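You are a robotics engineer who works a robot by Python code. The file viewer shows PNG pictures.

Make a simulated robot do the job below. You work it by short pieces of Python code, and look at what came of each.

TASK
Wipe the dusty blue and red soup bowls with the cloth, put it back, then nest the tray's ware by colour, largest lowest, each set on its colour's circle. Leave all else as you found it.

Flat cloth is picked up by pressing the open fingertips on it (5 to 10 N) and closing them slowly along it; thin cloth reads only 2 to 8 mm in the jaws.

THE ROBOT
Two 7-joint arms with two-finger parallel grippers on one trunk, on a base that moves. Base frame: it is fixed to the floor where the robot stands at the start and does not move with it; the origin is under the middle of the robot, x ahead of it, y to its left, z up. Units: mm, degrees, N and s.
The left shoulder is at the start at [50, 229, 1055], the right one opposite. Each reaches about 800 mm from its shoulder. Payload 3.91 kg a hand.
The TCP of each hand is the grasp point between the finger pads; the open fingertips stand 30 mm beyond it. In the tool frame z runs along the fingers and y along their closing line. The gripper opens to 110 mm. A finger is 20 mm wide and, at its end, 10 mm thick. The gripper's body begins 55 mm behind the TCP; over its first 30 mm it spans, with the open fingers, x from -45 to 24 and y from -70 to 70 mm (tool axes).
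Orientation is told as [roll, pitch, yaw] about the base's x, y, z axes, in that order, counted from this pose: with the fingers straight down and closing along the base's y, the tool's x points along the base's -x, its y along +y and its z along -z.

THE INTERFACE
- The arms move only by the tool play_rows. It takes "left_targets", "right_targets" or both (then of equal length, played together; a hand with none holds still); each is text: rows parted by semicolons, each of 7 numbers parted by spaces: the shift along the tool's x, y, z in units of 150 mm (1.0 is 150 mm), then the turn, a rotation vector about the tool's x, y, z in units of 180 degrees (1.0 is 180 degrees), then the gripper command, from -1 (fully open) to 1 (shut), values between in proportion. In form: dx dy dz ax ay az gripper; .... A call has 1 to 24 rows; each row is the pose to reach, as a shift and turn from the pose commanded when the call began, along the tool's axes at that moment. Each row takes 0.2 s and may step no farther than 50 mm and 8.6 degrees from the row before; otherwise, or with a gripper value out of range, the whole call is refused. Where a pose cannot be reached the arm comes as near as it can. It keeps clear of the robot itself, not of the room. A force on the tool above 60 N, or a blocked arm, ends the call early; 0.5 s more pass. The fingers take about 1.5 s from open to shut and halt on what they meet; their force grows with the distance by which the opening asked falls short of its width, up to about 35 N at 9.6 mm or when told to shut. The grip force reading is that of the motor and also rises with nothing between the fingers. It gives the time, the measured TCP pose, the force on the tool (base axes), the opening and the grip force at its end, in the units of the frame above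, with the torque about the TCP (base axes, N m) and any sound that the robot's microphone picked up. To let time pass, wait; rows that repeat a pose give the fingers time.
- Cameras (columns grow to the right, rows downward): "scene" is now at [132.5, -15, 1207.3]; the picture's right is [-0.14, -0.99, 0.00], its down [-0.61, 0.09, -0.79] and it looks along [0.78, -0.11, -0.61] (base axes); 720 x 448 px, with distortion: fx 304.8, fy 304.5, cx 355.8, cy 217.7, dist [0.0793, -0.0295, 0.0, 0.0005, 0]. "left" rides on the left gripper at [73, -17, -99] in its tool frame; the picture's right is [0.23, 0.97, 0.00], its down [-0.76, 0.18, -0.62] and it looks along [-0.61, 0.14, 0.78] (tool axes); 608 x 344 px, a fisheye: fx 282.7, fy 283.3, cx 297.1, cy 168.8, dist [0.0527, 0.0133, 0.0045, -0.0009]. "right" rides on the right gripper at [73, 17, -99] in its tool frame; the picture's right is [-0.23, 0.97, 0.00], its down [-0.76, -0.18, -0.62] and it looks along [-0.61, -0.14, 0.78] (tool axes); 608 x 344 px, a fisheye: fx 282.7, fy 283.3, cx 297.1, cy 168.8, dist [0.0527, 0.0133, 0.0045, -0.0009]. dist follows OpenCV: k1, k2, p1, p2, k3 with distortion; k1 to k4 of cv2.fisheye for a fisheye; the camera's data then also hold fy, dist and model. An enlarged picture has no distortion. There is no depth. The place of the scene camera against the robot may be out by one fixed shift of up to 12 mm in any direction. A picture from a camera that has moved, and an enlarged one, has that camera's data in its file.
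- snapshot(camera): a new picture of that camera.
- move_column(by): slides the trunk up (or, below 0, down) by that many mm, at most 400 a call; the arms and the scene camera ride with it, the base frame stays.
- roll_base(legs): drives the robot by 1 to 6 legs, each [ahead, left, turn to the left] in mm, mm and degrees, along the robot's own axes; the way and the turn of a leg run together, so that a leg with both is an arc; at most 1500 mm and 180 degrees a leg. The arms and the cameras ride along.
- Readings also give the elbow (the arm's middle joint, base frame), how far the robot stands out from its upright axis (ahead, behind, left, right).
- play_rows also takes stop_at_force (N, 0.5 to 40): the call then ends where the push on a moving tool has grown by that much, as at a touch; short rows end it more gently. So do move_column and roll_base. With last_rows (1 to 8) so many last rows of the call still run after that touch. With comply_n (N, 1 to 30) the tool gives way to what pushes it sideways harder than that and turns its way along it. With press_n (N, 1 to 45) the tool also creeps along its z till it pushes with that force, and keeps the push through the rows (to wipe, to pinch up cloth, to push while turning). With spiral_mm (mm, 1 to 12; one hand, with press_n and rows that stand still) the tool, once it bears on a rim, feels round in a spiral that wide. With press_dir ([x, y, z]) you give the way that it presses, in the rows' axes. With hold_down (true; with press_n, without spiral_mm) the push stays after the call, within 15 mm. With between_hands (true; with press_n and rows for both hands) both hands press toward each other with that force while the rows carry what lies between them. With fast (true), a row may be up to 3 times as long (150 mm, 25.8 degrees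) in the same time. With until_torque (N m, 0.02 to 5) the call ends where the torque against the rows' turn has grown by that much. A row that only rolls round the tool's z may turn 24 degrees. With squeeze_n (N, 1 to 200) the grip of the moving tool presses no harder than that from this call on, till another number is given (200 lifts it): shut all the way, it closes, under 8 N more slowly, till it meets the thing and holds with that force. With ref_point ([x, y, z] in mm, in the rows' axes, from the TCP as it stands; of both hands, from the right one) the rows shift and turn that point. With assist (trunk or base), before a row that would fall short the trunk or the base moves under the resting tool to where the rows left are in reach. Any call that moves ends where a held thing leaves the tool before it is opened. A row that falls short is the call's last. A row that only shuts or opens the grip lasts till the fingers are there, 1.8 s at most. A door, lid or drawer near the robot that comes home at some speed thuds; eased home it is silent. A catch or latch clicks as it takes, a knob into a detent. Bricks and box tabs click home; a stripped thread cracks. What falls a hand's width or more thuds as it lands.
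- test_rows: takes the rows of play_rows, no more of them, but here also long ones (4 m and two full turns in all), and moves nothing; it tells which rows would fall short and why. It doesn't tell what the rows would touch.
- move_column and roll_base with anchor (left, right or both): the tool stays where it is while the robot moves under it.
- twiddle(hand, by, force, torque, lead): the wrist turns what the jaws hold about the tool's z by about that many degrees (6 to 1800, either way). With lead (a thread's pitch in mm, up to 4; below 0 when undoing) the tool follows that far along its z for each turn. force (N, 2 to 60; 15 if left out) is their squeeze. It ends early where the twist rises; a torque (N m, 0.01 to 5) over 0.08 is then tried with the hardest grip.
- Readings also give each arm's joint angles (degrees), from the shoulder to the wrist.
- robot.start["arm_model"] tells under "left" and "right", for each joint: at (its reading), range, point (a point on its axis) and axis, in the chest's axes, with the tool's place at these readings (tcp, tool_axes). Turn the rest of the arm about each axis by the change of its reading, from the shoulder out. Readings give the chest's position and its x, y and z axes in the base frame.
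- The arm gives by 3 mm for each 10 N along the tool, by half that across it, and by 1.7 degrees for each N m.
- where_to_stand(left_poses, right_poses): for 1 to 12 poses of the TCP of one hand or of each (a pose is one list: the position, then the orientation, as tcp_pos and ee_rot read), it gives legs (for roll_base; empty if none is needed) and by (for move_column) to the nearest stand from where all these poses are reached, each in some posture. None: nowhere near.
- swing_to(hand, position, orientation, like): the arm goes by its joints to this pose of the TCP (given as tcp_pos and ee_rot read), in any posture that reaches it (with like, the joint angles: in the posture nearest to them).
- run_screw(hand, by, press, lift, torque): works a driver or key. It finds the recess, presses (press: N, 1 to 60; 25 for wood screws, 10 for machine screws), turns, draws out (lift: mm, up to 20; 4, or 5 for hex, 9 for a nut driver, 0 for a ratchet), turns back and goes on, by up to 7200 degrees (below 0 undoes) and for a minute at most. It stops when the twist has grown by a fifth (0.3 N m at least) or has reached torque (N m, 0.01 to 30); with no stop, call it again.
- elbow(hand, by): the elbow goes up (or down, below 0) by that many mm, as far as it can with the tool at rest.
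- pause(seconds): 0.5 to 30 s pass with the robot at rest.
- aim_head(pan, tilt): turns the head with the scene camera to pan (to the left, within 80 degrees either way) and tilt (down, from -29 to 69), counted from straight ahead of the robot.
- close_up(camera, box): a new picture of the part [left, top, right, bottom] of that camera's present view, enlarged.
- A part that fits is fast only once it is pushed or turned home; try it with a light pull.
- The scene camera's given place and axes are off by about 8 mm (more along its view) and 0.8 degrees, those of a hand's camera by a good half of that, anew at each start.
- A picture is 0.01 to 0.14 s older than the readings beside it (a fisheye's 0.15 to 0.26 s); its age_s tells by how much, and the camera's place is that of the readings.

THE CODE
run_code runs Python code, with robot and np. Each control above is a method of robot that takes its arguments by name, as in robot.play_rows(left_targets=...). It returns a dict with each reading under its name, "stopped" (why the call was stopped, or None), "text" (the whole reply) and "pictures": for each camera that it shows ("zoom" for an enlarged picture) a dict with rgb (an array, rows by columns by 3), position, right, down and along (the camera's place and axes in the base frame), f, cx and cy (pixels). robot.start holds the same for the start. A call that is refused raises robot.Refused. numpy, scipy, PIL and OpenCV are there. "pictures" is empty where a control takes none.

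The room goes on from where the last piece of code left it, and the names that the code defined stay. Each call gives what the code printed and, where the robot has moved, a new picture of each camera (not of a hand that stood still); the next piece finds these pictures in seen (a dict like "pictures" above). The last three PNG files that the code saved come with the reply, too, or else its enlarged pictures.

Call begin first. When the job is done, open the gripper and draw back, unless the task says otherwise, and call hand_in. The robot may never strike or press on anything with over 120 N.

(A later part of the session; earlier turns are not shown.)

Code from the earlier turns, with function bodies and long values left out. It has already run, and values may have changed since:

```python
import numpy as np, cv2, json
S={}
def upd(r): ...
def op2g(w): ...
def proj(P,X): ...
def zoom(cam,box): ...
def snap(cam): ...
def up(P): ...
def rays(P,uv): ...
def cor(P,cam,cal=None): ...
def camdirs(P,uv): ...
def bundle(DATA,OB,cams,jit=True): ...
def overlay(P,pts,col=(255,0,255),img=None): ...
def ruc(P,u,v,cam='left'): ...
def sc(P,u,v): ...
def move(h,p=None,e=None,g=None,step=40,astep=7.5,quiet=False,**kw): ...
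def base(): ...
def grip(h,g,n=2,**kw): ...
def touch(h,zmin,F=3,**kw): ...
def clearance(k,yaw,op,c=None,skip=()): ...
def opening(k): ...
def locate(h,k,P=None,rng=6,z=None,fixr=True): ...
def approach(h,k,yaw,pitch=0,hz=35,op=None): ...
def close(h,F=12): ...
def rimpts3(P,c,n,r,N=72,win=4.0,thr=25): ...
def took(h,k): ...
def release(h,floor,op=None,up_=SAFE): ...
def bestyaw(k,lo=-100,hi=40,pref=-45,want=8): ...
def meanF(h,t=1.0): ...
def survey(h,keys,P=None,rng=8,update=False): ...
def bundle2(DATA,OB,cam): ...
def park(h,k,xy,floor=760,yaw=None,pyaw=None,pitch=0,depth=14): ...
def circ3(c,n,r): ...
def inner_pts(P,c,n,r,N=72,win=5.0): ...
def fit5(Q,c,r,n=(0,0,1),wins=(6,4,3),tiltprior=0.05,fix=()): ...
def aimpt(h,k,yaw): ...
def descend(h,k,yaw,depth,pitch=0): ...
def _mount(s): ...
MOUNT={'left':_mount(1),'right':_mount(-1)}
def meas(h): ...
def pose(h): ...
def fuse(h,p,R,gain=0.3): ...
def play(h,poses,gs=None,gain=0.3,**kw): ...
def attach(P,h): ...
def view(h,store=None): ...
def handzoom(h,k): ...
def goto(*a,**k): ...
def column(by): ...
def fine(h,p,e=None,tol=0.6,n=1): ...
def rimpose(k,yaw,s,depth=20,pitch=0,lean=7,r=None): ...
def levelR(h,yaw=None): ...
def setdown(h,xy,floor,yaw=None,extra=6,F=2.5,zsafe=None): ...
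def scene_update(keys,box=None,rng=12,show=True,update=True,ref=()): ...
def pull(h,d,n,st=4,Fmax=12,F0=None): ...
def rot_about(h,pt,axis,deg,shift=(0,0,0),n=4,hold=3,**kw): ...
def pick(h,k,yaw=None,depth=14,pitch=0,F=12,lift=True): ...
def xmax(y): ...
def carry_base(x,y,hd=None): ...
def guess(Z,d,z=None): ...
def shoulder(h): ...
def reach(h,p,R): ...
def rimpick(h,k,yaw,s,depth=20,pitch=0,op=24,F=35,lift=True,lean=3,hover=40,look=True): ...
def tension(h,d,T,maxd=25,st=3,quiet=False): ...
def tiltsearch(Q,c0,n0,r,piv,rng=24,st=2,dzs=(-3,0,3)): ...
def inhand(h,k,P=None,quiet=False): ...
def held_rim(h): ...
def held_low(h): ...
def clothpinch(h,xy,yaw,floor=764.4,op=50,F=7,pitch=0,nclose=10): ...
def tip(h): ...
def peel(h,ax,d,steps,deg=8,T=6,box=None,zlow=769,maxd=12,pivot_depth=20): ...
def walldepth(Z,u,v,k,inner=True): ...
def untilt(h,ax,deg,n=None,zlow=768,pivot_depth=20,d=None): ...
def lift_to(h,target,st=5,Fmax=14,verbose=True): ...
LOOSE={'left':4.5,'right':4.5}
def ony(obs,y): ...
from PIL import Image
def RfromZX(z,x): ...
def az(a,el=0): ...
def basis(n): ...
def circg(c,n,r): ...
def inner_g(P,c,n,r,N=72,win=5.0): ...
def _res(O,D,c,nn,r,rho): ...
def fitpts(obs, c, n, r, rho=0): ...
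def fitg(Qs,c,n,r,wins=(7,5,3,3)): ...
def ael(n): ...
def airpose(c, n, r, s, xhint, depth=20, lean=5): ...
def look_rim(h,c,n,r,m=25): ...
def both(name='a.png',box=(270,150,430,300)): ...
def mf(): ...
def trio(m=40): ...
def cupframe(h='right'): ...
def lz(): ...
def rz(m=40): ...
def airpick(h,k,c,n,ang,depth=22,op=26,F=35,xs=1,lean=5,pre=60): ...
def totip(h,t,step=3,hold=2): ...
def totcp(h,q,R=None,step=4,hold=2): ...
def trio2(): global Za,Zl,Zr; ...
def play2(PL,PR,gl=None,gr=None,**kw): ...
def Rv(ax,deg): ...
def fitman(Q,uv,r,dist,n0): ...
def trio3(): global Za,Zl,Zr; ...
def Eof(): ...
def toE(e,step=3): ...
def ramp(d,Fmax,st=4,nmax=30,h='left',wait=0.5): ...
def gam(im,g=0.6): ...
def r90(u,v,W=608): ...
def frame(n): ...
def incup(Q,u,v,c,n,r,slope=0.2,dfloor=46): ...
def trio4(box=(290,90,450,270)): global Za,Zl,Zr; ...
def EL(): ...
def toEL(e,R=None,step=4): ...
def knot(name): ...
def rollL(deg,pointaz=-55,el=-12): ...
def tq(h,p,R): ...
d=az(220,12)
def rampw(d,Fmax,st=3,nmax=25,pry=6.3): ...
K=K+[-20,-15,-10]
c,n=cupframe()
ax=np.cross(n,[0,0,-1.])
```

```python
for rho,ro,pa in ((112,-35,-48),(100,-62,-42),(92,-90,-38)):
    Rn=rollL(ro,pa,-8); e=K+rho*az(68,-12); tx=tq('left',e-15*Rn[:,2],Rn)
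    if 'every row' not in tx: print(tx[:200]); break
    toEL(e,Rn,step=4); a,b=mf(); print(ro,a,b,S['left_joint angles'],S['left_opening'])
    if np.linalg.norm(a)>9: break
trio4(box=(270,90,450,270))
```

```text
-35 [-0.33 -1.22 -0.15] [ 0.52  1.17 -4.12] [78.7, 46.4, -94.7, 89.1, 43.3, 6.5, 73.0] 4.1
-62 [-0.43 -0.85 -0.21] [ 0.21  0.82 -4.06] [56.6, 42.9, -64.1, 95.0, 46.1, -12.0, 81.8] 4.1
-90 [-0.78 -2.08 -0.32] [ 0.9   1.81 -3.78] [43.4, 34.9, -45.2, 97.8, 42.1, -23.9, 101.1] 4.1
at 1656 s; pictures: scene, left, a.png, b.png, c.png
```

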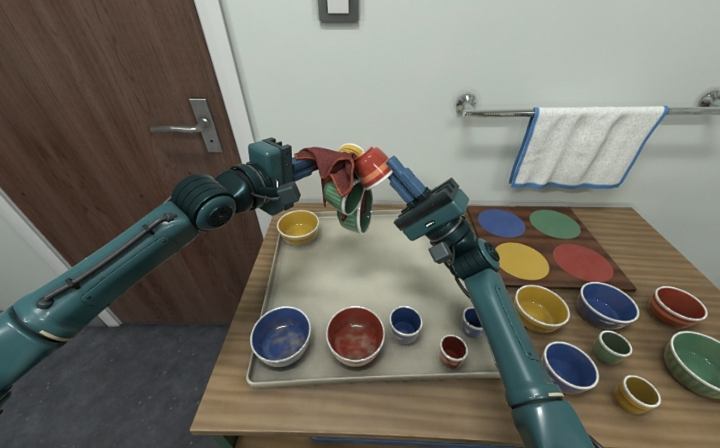

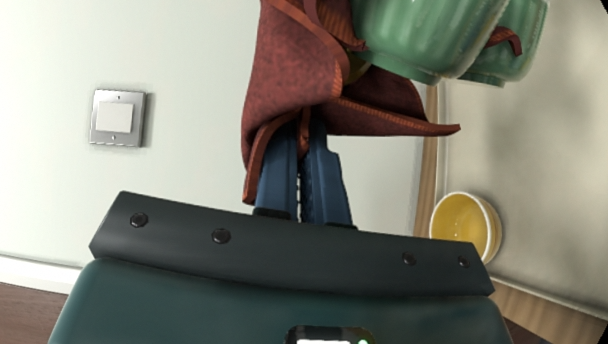

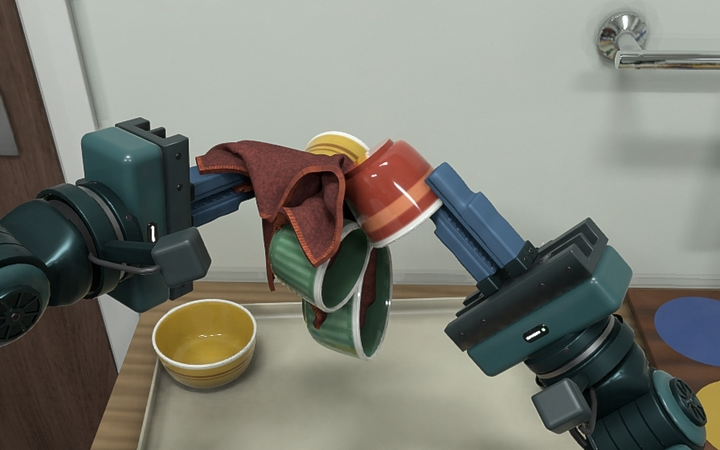

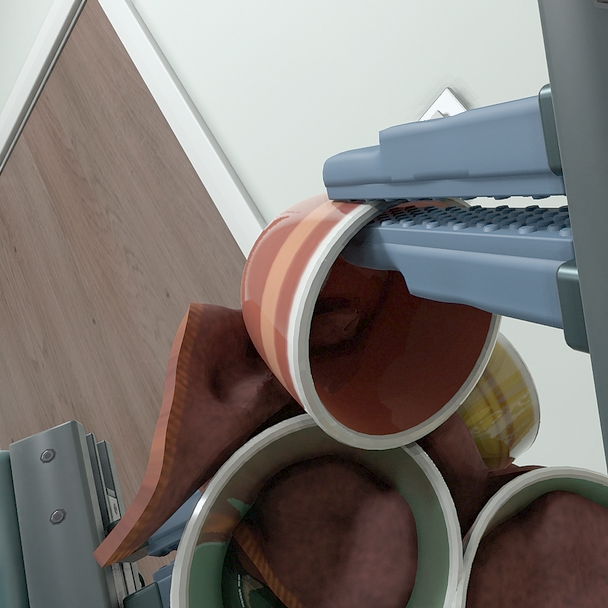

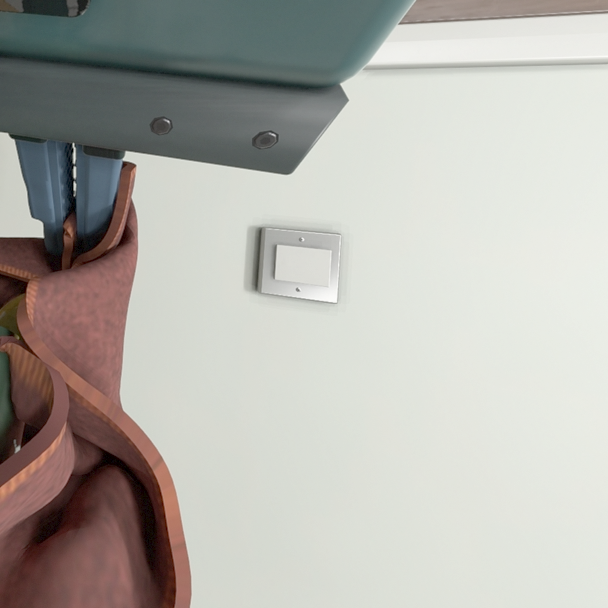

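```python
LOOSE['left']=60; LOOSE['right']=60
def sounds(r): return [l for l in r['text'].split('\n') if any(w in l.lower() for w in ('sound','heard','thud','clink','crack'))]
def ramp(d,Fmax,st=3,nmax=40,pry=6.5,drop=10):
    Fp=0
    for i in range(nmax):
        p,R=pose('left'); r=play('left',[(p+d*st,R)]*3,gain=0); b=np.array(S['right_force']); F=np.linalg.norm(b)
        rel=np.array(S['left_tcp_pos'])-np.array(S['right_tcp_pos'])
        print(i,'F %.1f'%F,b,S['right_torque'],S['left_opening'],S['right_opening'],'rel %.0f'%(rel@d),'<-- GAVE' if F<Fp-1.5 else '',r['stopped'] or '',sounds(r) or '')
        if F>Fmax or r['stopped'] or F<Fp-drop or S['right_opening']>pry or S['right_opening']<3.3 or S['left_opening']<2.5: break
        Fp=F
d=az(62,-12)
ramp(d,36,st=4)
trio4(box=(270,90,450,270))
```

```text
0 F 5.2 [ 2.3  3.5 -3.1] [-0.36, 0.17, 0.01] 4.1 4.8 rel 167   
1 F 5.4 [ 1.7  3.6 -3.7] [-0.31, 0.21, 0.0] 4.1 4.8 rel 171   
2 F 7.2 [ 3.2  4.9 -4.2] [-0.35, 0.16, 0.04] 4.1 4.8 rel 172   
3 F 9.4 [ 3.8  7.5 -4.3] [-0.4, 0.17, 0.01] 4.5 4.8 rel 175   
4 F 10.8 [ 5.1  8.  -5.1] [-0.39, 0.22, 0.0] 4.5 4.8 rel 173   
5 F 13.3 [ 6.2 11.2 -3.7] [-0.45, 0.21, 0.01] 4.5 4.9 rel 178   
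6 F 15.5 [ 8.1 12.1 -5.2] [-0.46, 0.22, -0.02] 4.6 4.9 rel 182   
7 F 19.3 [ 9.8 15.5 -5.9] [-0.5, 0.28, -0.02] 4.6 4.9 rel 183   
8 F 20.6 [10.6 16.7 -5.8] [-0.51, 0.28, -0.01] 4.6 4.9 rel 184   
9 F 22.4 [ 9.7 19.2 -6.1] [-0.58, 0.31, -0.06] 4.6 4.9 rel 185   
10 F 25.0 [12.3 20.8 -6.3] [-0.58, 0.33, -0.02] 4.6 4.9 rel 187   
11 F 27.3 [13.1 23.  -6.8] [-0.57, 0.31, -0.03] 4.6 4.9 rel 189   
12 F 30.0 [14.1 25.8 -6.2] [-0.61, 0.31, -0.05] 4.7 4.9 rel 188   
13 F 33.1 [16.6 27.8 -6.7] [-0.63, 0.27, -0.05] 4.7 4.9 rel 191   
14 F 36.0 [18.6 30.  -7.2] [-0.69, 0.36, -0.05] 4.7 4.9 rel 194
at 1667 s; pictures: scene, right, left, a.png, b.png, c.png
```

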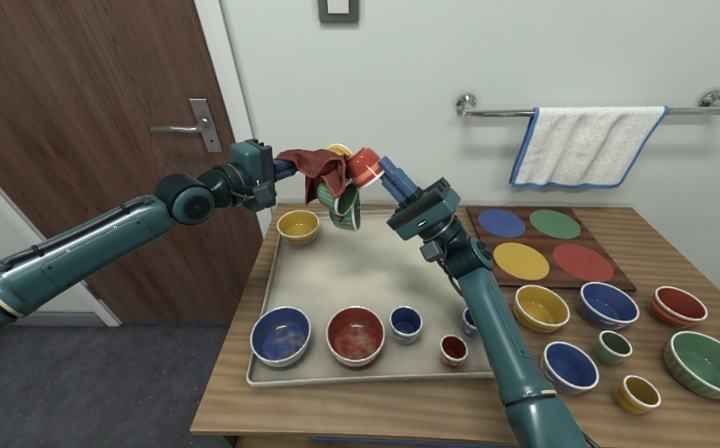

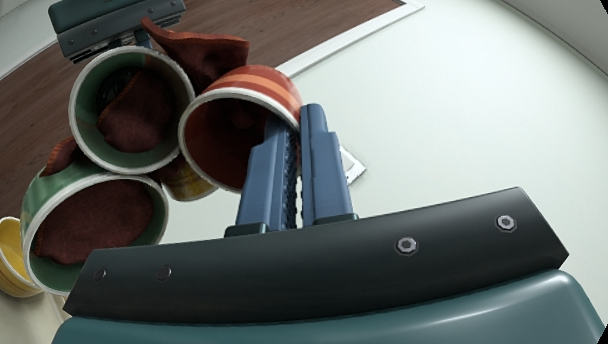

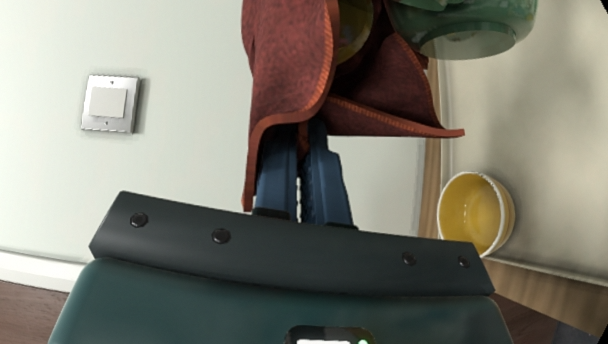

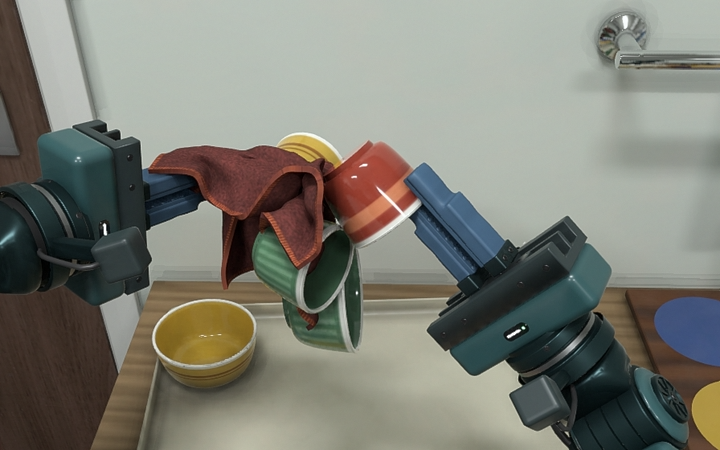

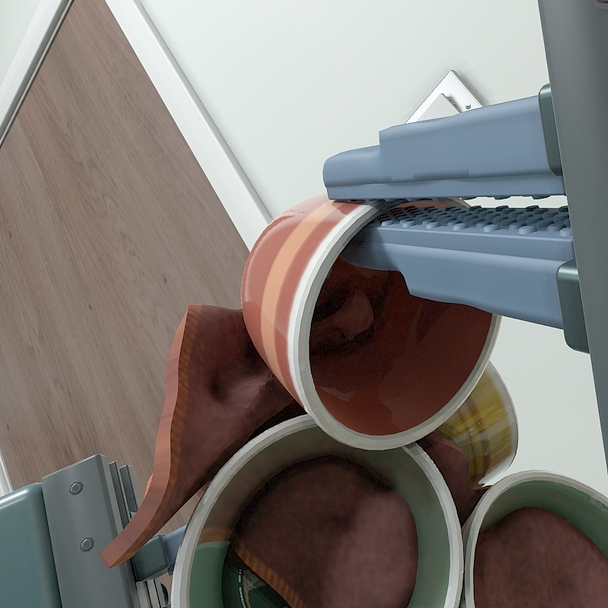

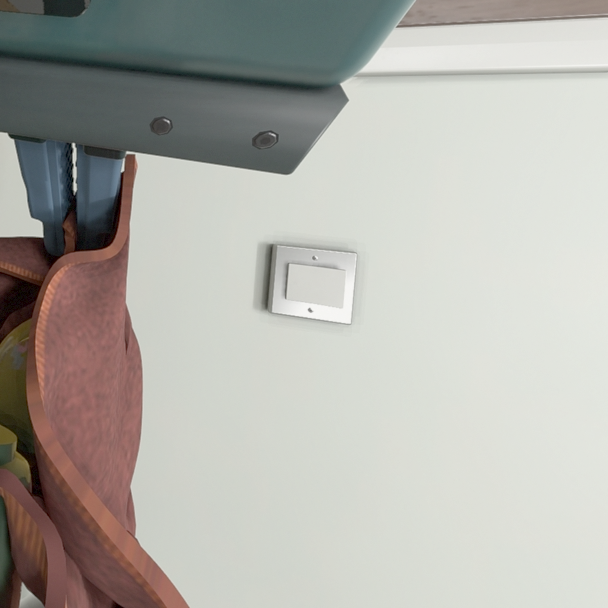

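```python
ramp(d,51,st=3,nmax=25)
trio4(box=(270,90,450,270))
```

```text
0 F 37.6 [19.1 31.6 -7.3] [-0.68, 0.39, -0.04] 4.7 4.9 rel 194   
1 F 38.9 [19.8 32.7 -7.4] [-0.7, 0.36, -0.06] 4.7 4.9 rel 193   
2 F 39.9 [19.1 34.2 -7.4] [-0.69, 0.37, -0.04] 4.8 4.9 rel 195   
3 F 42.7 [21.7 36.  -7.5] [-0.77, 0.41, -0.09] 4.8 4.9 rel 195   
4 F 44.2 [22.5 37.1 -8.5] [-0.76, 0.42, -0.1] 4.8 4.9 rel 196   
5 F 45.6 [22.9 38.5 -8.3] [-0.79, 0.45, -0.06] 4.8 4.9 rel 197   
6 F 46.8 [23.1 39.5 -9.8] [-0.77, 0.42, -0.07] 4.8 4.9 rel 197   
7 F 49.7 [25.8 41.5 -9.3] [-0.84, 0.45, -0.08] 4.9 4.9 rel 199   
8 F 51.0 [26.5 42.7 -8.4] [-0.84, 0.46, -0.09] 4.9 4.9 rel 200   
9 F 54.1 [ 28.2  45.  -10.3] [-0.95, 0.5, -0.11] 5.0 4.9 rel 201
at 1674 s; pictures: scene, right, left, a.png, b.png, c.png
```

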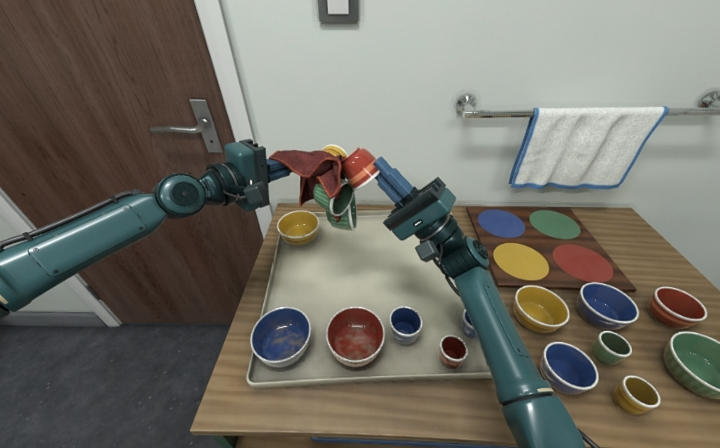

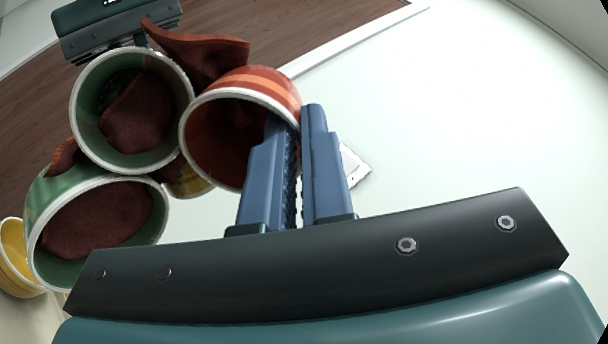

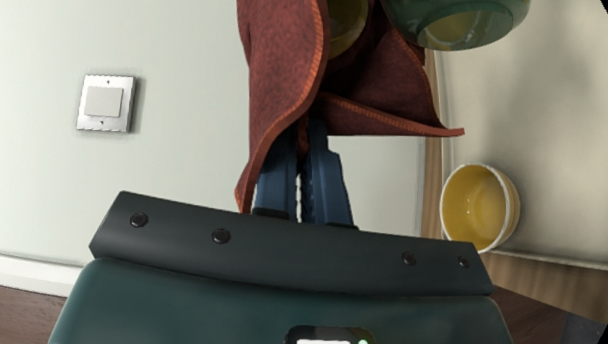

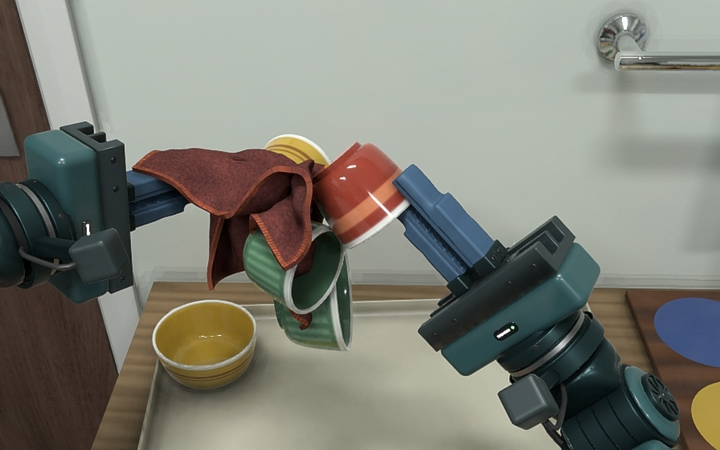

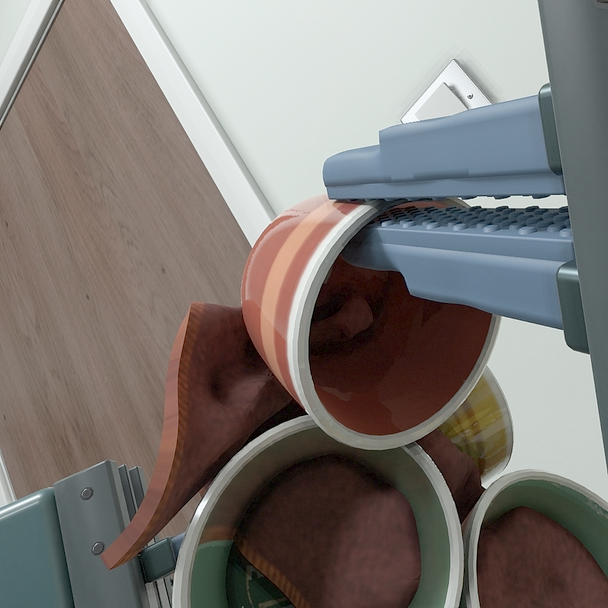

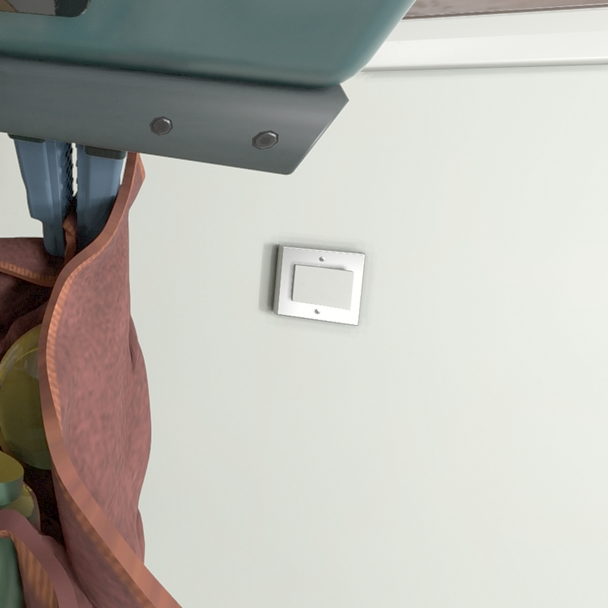

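```python
p,R=pose('left'); totcp('left',p-d*50,step=5); print(mf())
p,R=pose('left'); totcp('left',K+88*az(68,-12)-15*R[:,2],step=5); print(mf())
LOOSE['left']=12; LOOSE['right']=12
for rho,ro,pa in ((95,-45,-42),(100,0,-46),(105,35,-50)):
    Rn=rollL(ro,pa,-8); e=K+rho*az(75,-15); tx=tq('left',e-15*Rn[:,2],Rn)
    if 'every row' not in tx: print(tx[:200]); break
    toEL(e,Rn,step=4); a,b=mf(); print(ro,a,b,S['left_opening'])
c,n=cupframe(); ax=np.cross(n,[0,0,1.])
rot_about('right',K,ax,40,n=13,hold=2); rot_about('right',K,ax,38,n=13,hold=2)
rot_about('right',K,[0,0,1],-15,shift=[15,0,-25],n=8,hold=2); K=K+[15,0,-25]
print(K,ael(cupframe()[1]),mf())
grip('left',op2g(12),n=3); grip('left',op2g(35),n=3)
p,R=pose('left'); move('left',p-R[:,2]*60+[0,0,10],R,step=8); print(mf())
upd(robot.pause(seconds=4))
trio4(box=(290,100,450,280))
```

```text
(array([ -8.75, -14.97,   1.  ]), array([ 8.7 , 15.04, -4.89]))
(array([ 0.08, -0.61, -0.46]), array([-0.11,  0.22, -3.75]))
-45 [-0.03  0.08 -0.08] [ 0.12  0.23 -3.64] 4.0
0 [ 0.06  0.05 -0.2 ] [ 0.21  0.32 -3.57] 4.1
35 [ 0.27 -0.38 -0.31] [-0.14  0.47 -3.89] 4.0
[729.0, -105.3, 1141.8] [89.6, 5.2, -29.9] F [-1.3, -0.2, -3.8] other [0.2, 0.0, 0.6] open 4.6 4.0 
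[749.6, -71.0, 1168.5] [51.9, 4.1, -33.1] F [0.6, -0.8, -4.0] other [-0.1, -0.1, 0.1] open 4.6 4.0 
[761.1, -67.4, 1143.8] [52.0, 4.4, -48.2] F [-0.2, 0.9, -3.0] other [0.1, -0.4, -0.7] open 4.6 4.0 
[ 774.46  -54.87 1071.94] [-135.2   33. ] (array([ 0.36, -0.09, -0.58]), array([ 0.14,  0.36, -3.45]))
left p=[738.1, 100.2, 1088.5] rot=[76.8, -53.8, -129.0] F=[0.2, -0.3, 0.2] open=35.2 gf=0.0
(array([-0.11,  0.1 , -0.15]), array([ 0.12, -0.05, -4.22]))
at 1715 s; pictures: scene, right, left, a.png, b.png, c.png
```

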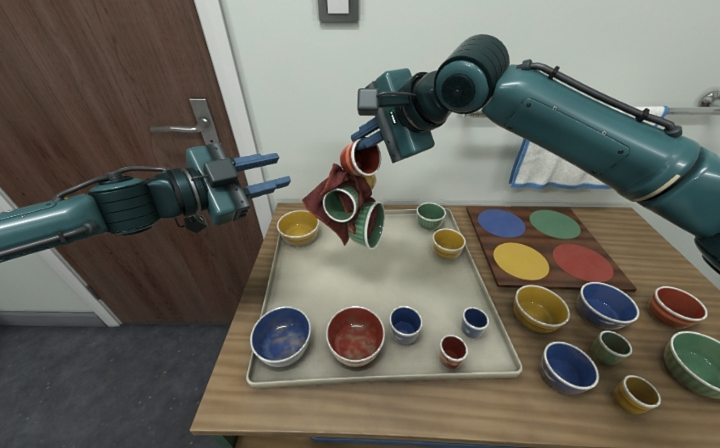

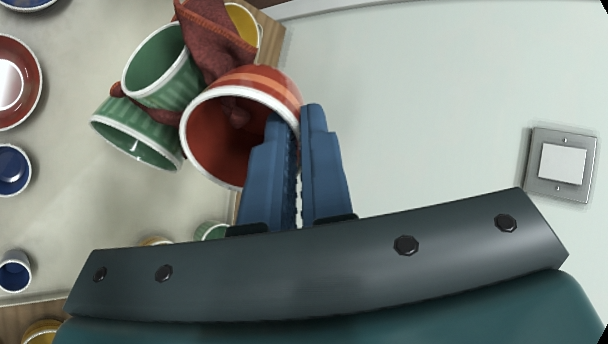

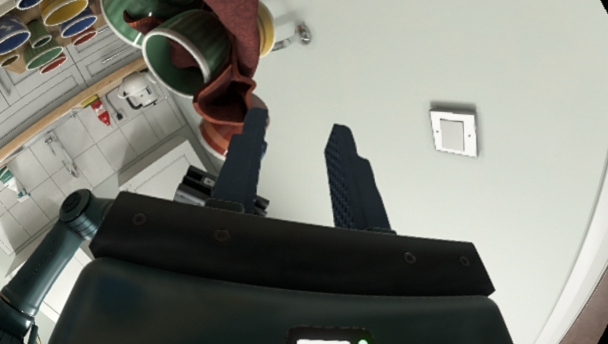

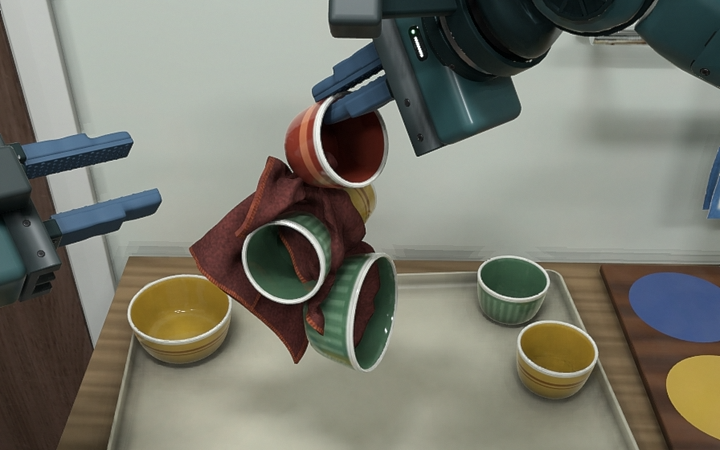

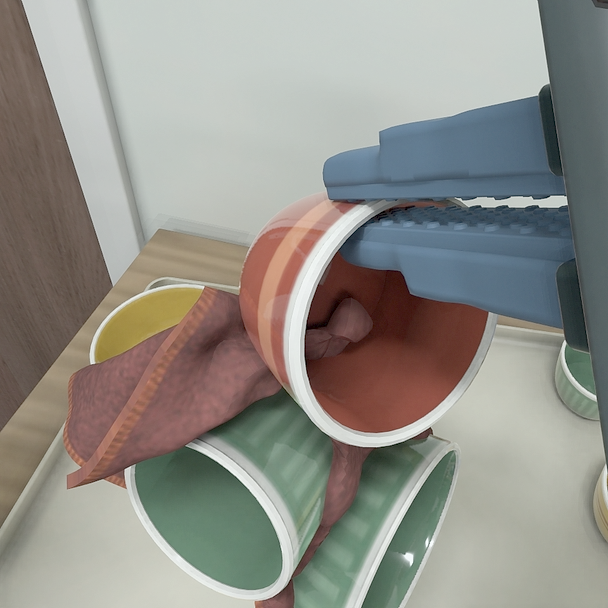

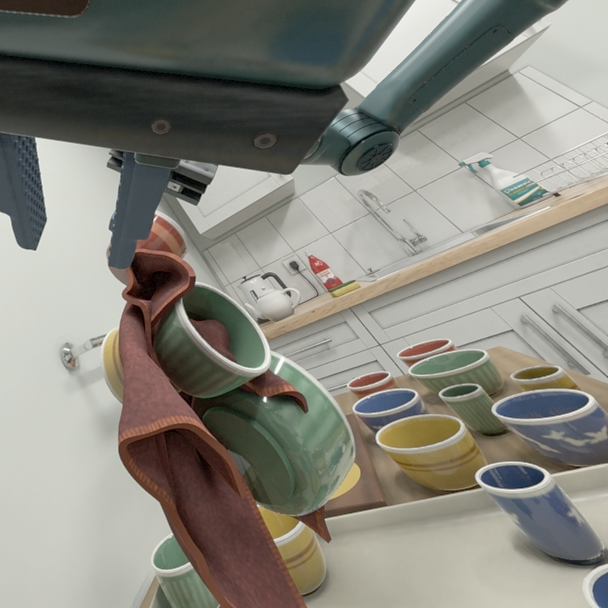

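```python
LOOSE['left']=4.5
def campose(h,target,dirv,dist,xhint=(0,0,-1),tilt=30):
    # camera at target-dist*dirv ; tool z is dirv tilted toward tool +x by tilt degrees
    dirv=np.array(dirv,float); Rb=RfromZX(dirv,xhint); R=Rb@Rv([0,1,0],tilt); Cp=np.array(target)-dist*dirv
    return Cp-R@MOUNT[h][0],R
t,R=campose('left',K-[0,0,15],az(-48,0),215,tilt=28); print(t,t+30*R[:,2],R[:,2]); tx=tq('left',t,R); print(tx)
if 'every row' in tx: move('left',t,R,g=op2g(55),step=15,astep=5)
upd(robot.pause(seconds=1))
def zoomat(h,X,rad):
    P0=attach(snap(h),h) if h!='scene' else snap('scene'); Q0=cor(P0,h); X=np.array(X,float)
    pts=X+rad*np.array([Q0['right'],-np.array(Q0['right']),Q0['down'],-np.array(Q0['down'])]); uv=proj(Q0,pts); H_,W_=P0['rgb'].shape[:2]
    Z=zoom(h,[max(0,uv[:,0].min()),max(0,uv[:,1].min()),min(W_,uv[:,0].max()),min(H_,uv[:,1].max())])
    return cor(attach(Z,h) if h!='scene' else Z,h)
Ql=zoomat('left',K-[0,0,15],75); Image.fromarray(gam(up(Ql))).resize((900,900)).save('c.png')
Qs=zoomat('scene',K-[0,0,15],65); Image.fromarray(gam(Qs['rgb'])).save('a.png')
```

```text
[ 724.65   25.86 1074.92] [ 742.38    6.17 1060.84] [ 0.59 -0.66 -0.47]
every row is in reach
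left p=[726.6, 26.4, 1076.2] rot=[0.2, -62.1, -47.9] F=[0.5, 0.0, -0.1] open=55.2 gf=0.1
at 1718 s; pictures: scene, left, c.png, a.png
```

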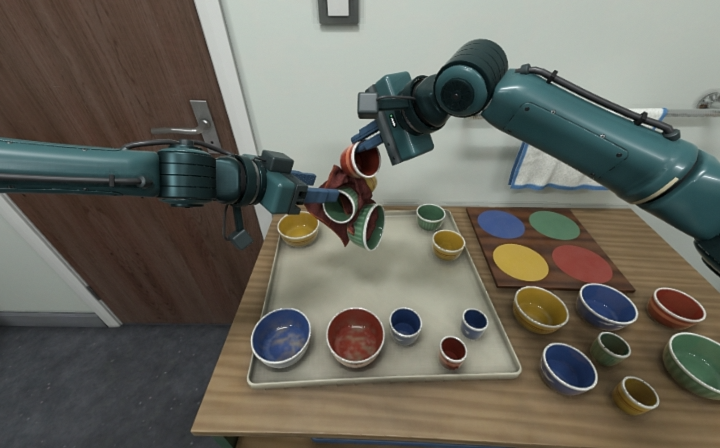

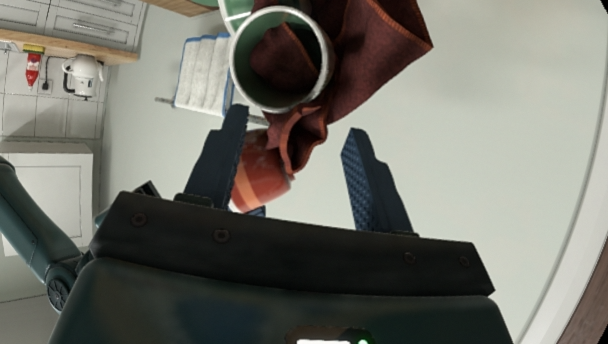

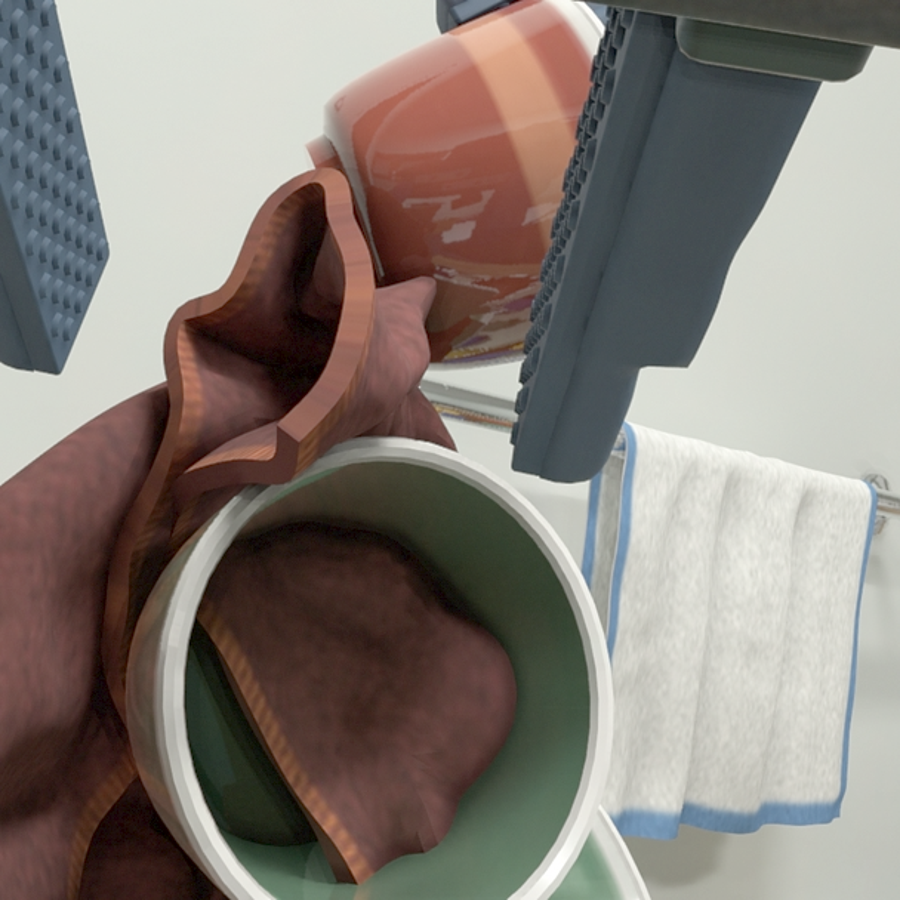

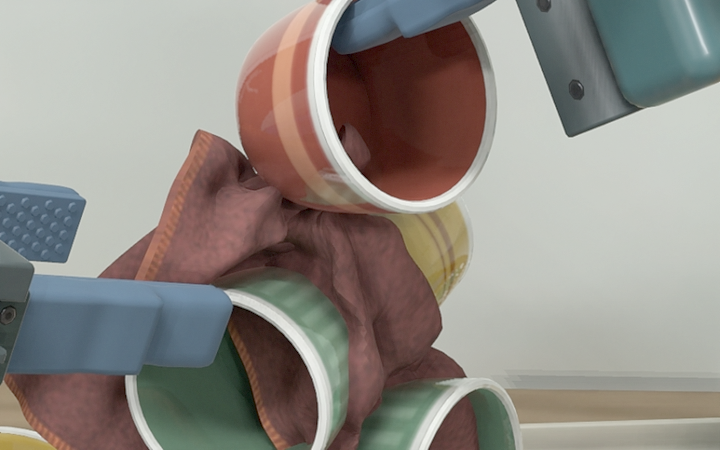

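```python
u=az(-135); w=az(-45)
Rn=RfromZX(az(-45,-15),[0,0,-1]); tipT=K+18*w-21*u; tipT[2]=1051; tgt=tipT-30*Rn[:,2]
p,R=pose('left'); move('left',p-25*R[:,2],R,step=10,quiet=True)
r=move('left',tgt-85*Rn[:,2],Rn,g=op2g(58),step=10,astep=4); fine('left',tgt-85*Rn[:,2],Rn)
r=move('left',tgt-45*Rn[:,2],Rn,step=4,stop_at_force=2.5)
Ql=zoomat('left',K-[0,0,15],60); Image.fromarray(gam(up(Ql))).save('c.png')
Qs=zoomat('scene',K-[0,0,15],65); Image.fromarray(gam(Qs['rgb'])).save('a.png')
Zr=attach(zoom('right',[130,0,330,200]),'right'); Image.fromarray(gam(np.rot90(Zr['rgb'],1))).save('b.png')
```

```text
left p=[723.7, 26.5, 1080.8] rot=[0.2, -74.8, -45.3] F=[1.1, 0.5, -0.8] open=58.1 gf=0.1
left p=[750.5, -0.4, 1070.9] rot=[-0.1, -74.7, -45.1] F=[1.5, -0.3, -0.7] open=58.1 gf=0.1
at 1723 s; pictures: scene, left, c.png, a.png, b.png
```

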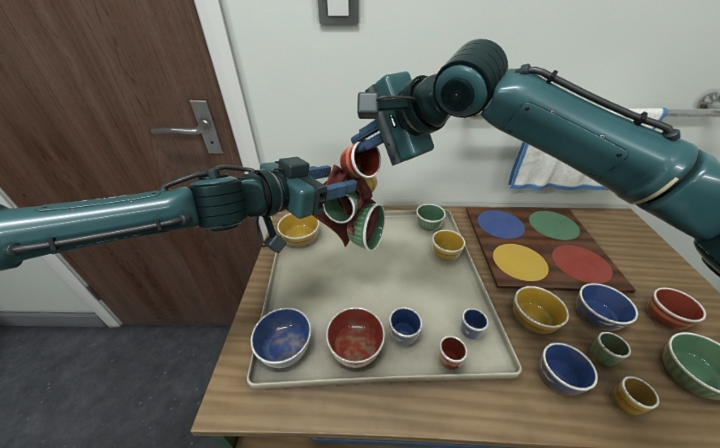

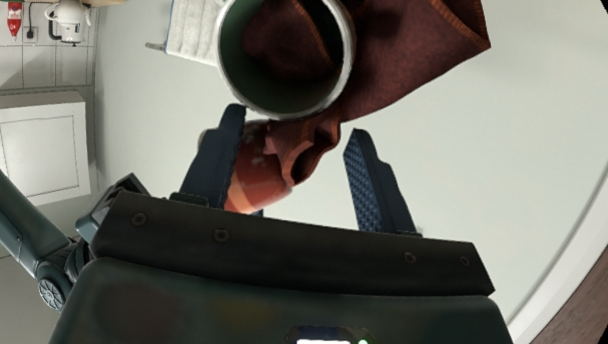

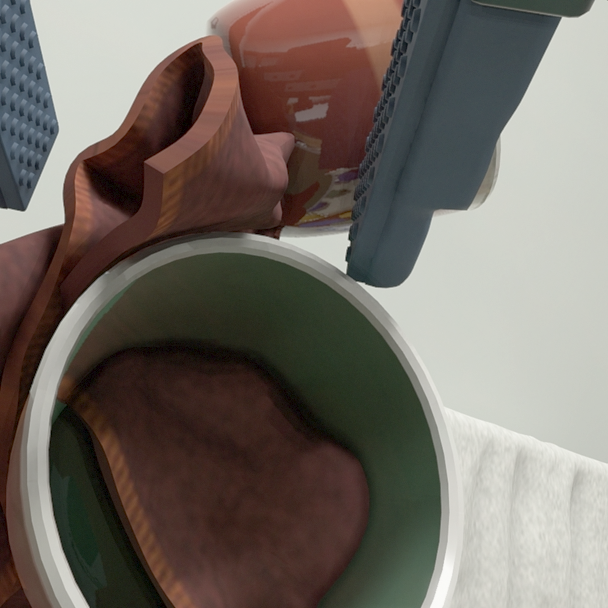

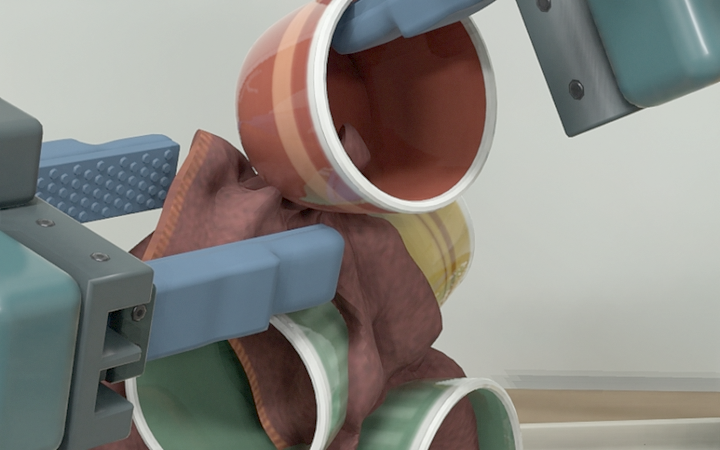

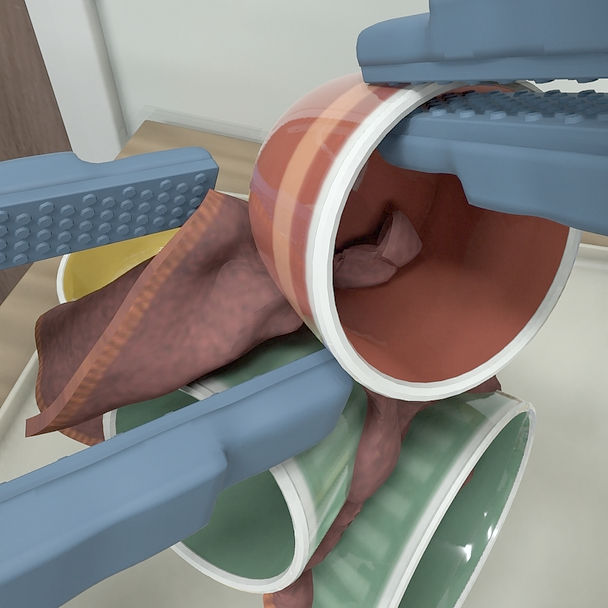

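```python
r=move('left',tgt,Rn,step=4,stop_at_force=3); print(mf())
def neckpics():
    global Ql,Qs,Zr
    p,R=pose('left'); Ql=attach(zoom('left',[190,20,410,240]),'left'); Image.fromarray(gam(up(Ql))).save('c.png')
    Qs=zoomat('scene',K-[0,0,10],75); Image.fromarray(gam(Qs['rgb'])).save('a.png')
    Zr=attach(zoom('right',[120,10,320,210]),'right'); Image.fromarray(gam(np.rot90(Zr['rgb'],1))).save('b.png')
neckpics()
```

```text
left p=[781.3, -33.9, 1059.7] rot=[-0.1, -74.7, -45.1] F=[-0.3, -0.7, 0.4] open=58.1 gf=0.1
(array([ 0.17, -0.04, -0.24]), array([-0.1 , -0.07, -4.03]))
at 1727 s; pictures: scene, left, c.png, a.png, b.png
```

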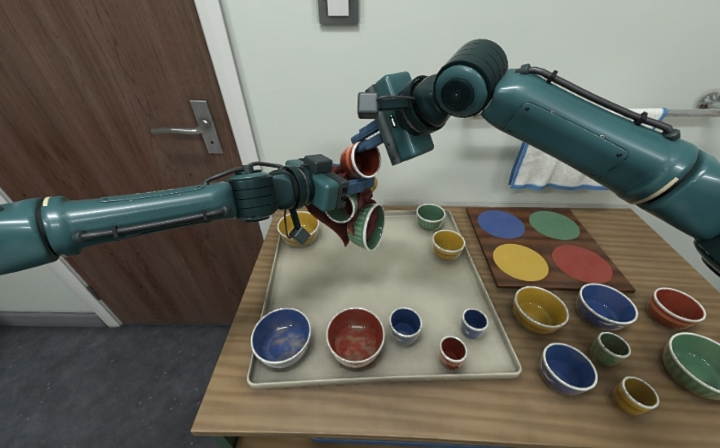

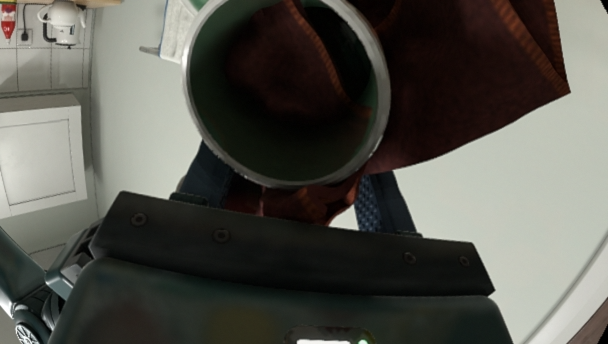

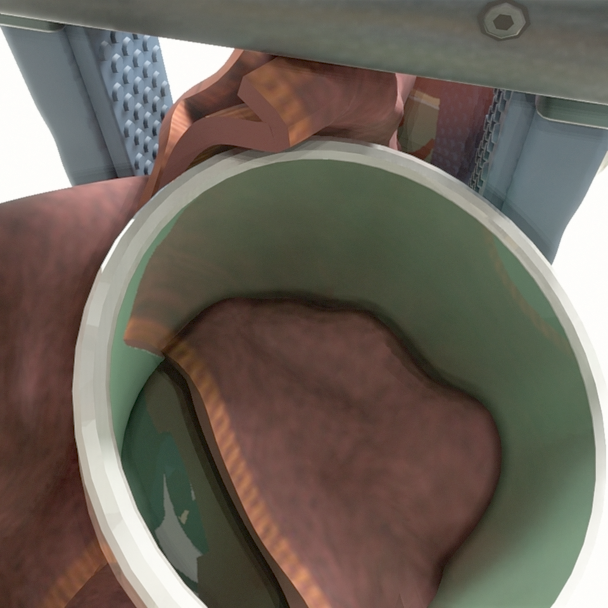

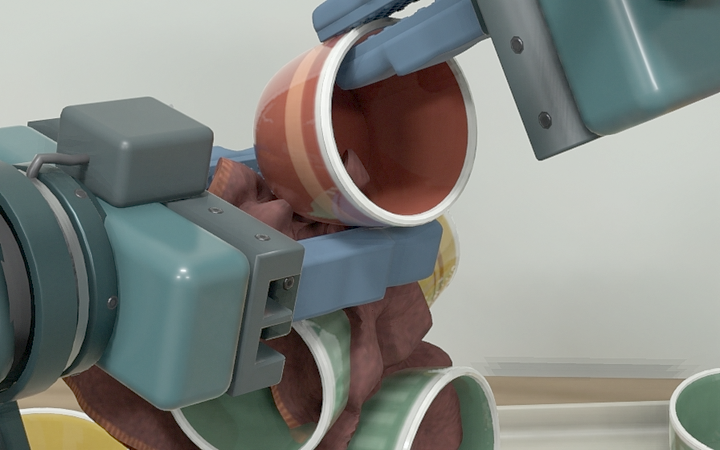

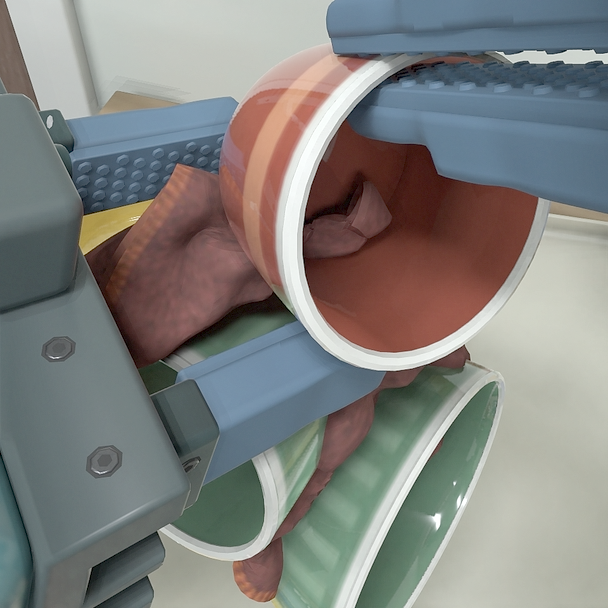

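```python
LOOSE['left']=15
p,R=pose('left')
for op,s in ((44,4),(32,8),(20,12),(10,15)):
    g=op2g(op); play('left',[(p+u*s,R)]*3,gs=[g]*3,gain=0,squeeze_n=200); a,b=mf(); print(op,S['left_opening'],S['left_grasp_force'],a,b,S['right_opening'])
    if np.linalg.norm(a)>9: break
else:
    close('left',200); print(mf())
neckpics()
```

```text
44 44.3 0.4 [0.02 0.33 0.19] [-0.28 -0.12 -3.96] 4.6
32 32.3 1.9 [0.28 0.56 0.47] [-0.4  -0.71 -4.37] 4.6
20 22.4 6.9 [0.68 1.06 1.53] [-0.76 -1.19 -5.3 ] 4.6
10 14.6 17.1 [1.27 2.62 0.91] [-1.18 -2.71 -5.31] 4.6
left p=[770.1, -42.1, 1057.8] rot=[-0.4, -75.4, -44.9] F=[2.2, 4.4, 0.8] open=8.8 gf=34.8
(array([1.65, 3.67, 0.65]), array([-1.58, -3.34, -4.75]))
at 1737 s; pictures: scene, left, c.png, a.png, b.png
```

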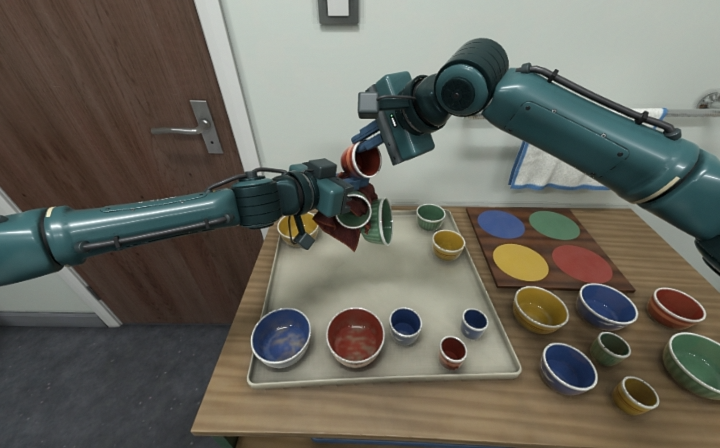

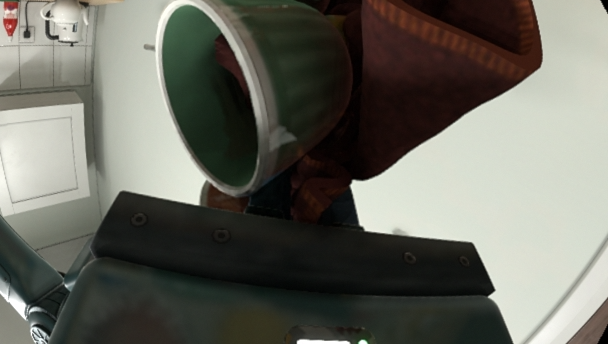

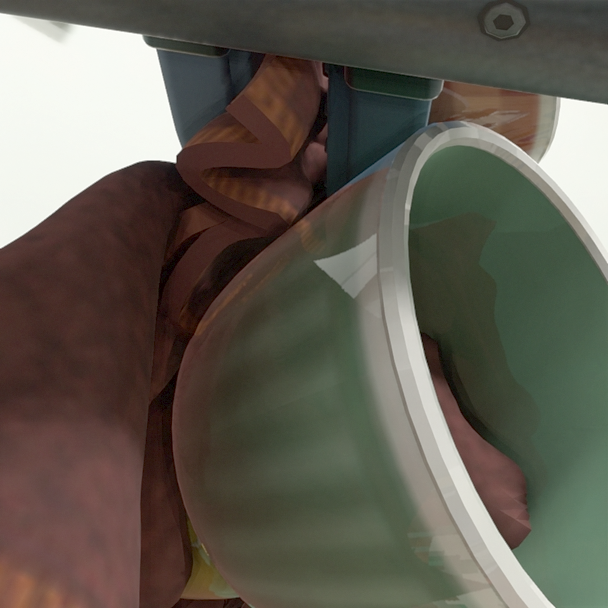

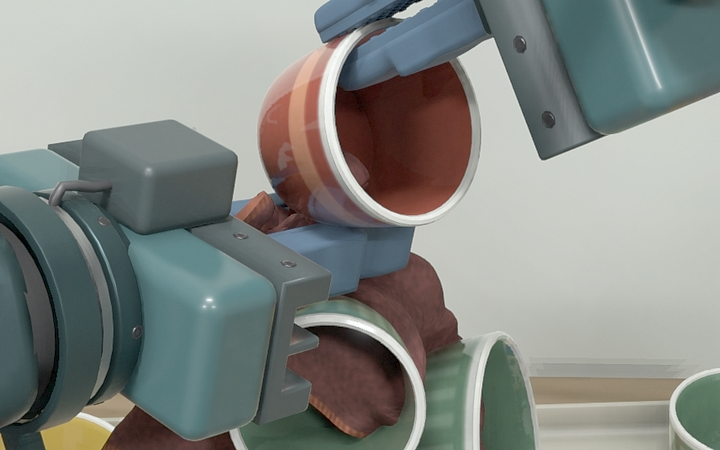

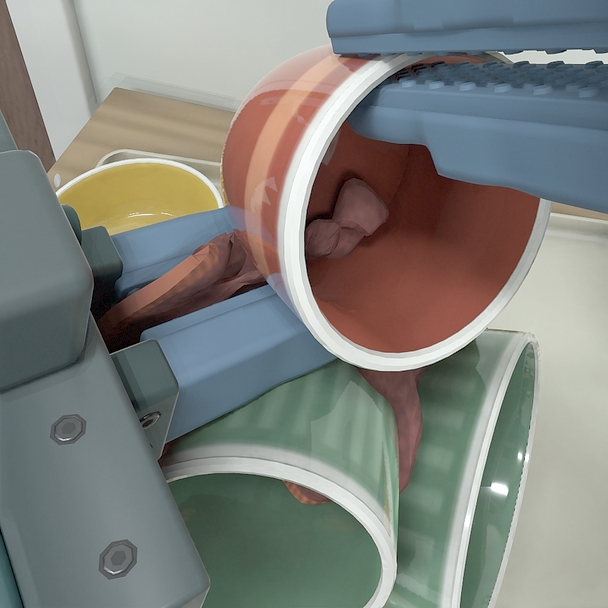

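```python
zv=np.array([0,0,1.]); tg=az(-135,21); nr=az(-135,21-90)
p0=pose('left')[0].copy(); s=0; q=0
def slide(nsteps,Fmax=10,st=3):
    global s,q
    for i in range(nsteps):
        a,b=mf(); f=b+[0,0,0.6]; ft,fn=f@tg,f@nr
        print('s %d q %.1f'%(s,q),'ft %.1f fn %.1f fw %.1f'%(ft,fn,f@w),'L',a,S['left_opening'],S['right_opening'],S['right_torque'])
        if ft>Fmax or S['right_opening']>6.2: break
        q+=np.clip(-(fn-0.8)*0.9,-3,2); s+=st if abs(fn-0.8)<3 else 0
        R=pose('left')[1]; play('left',[(p0+s*tg+q*nr,R)]*2,gain=0)
slide(12)
neckpics()
```

```text
s 0 q 0.0 ft 1.8 fn 4.9 fw 1.5 L [1.74 3.53 0.33] 8.8 4.6 [-0.25, 0.24, 0.18]
s 0 q -3.0 ft 1.8 fn 3.0 fw 1.7 L [ 0.86  3.11 -1.12] 8.8 4.6 [-0.21, 0.18, 0.17]
s 3 q -5.0 ft 3.9 fn 1.7 fw 2.3 L [ 1.3   4.51 -3.4 ] 8.8 4.6 [-0.23, 0.2, 0.19]
s 6 q -5.7 ft 6.6 fn -0.3 fw 1.9 L [ 2.6   5.88 -6.41] 8.8 4.6 [-0.25, 0.29, 0.19]
s 9 q -4.7 ft 8.6 fn 0.1 fw 1.3 L [ 4.98  6.78 -6.24] 8.8 4.7 [-0.32, 0.35, 0.24]
s 12 q -4.1 ft 10.3 fn 0.5 fw 1.1 L [ 6.1   8.12 -6.68] 9.0 5.3 [-0.4, 0.49, 0.28]
at 1746 s; pictures: scene, right, left, c.png, a.png, b.png
```

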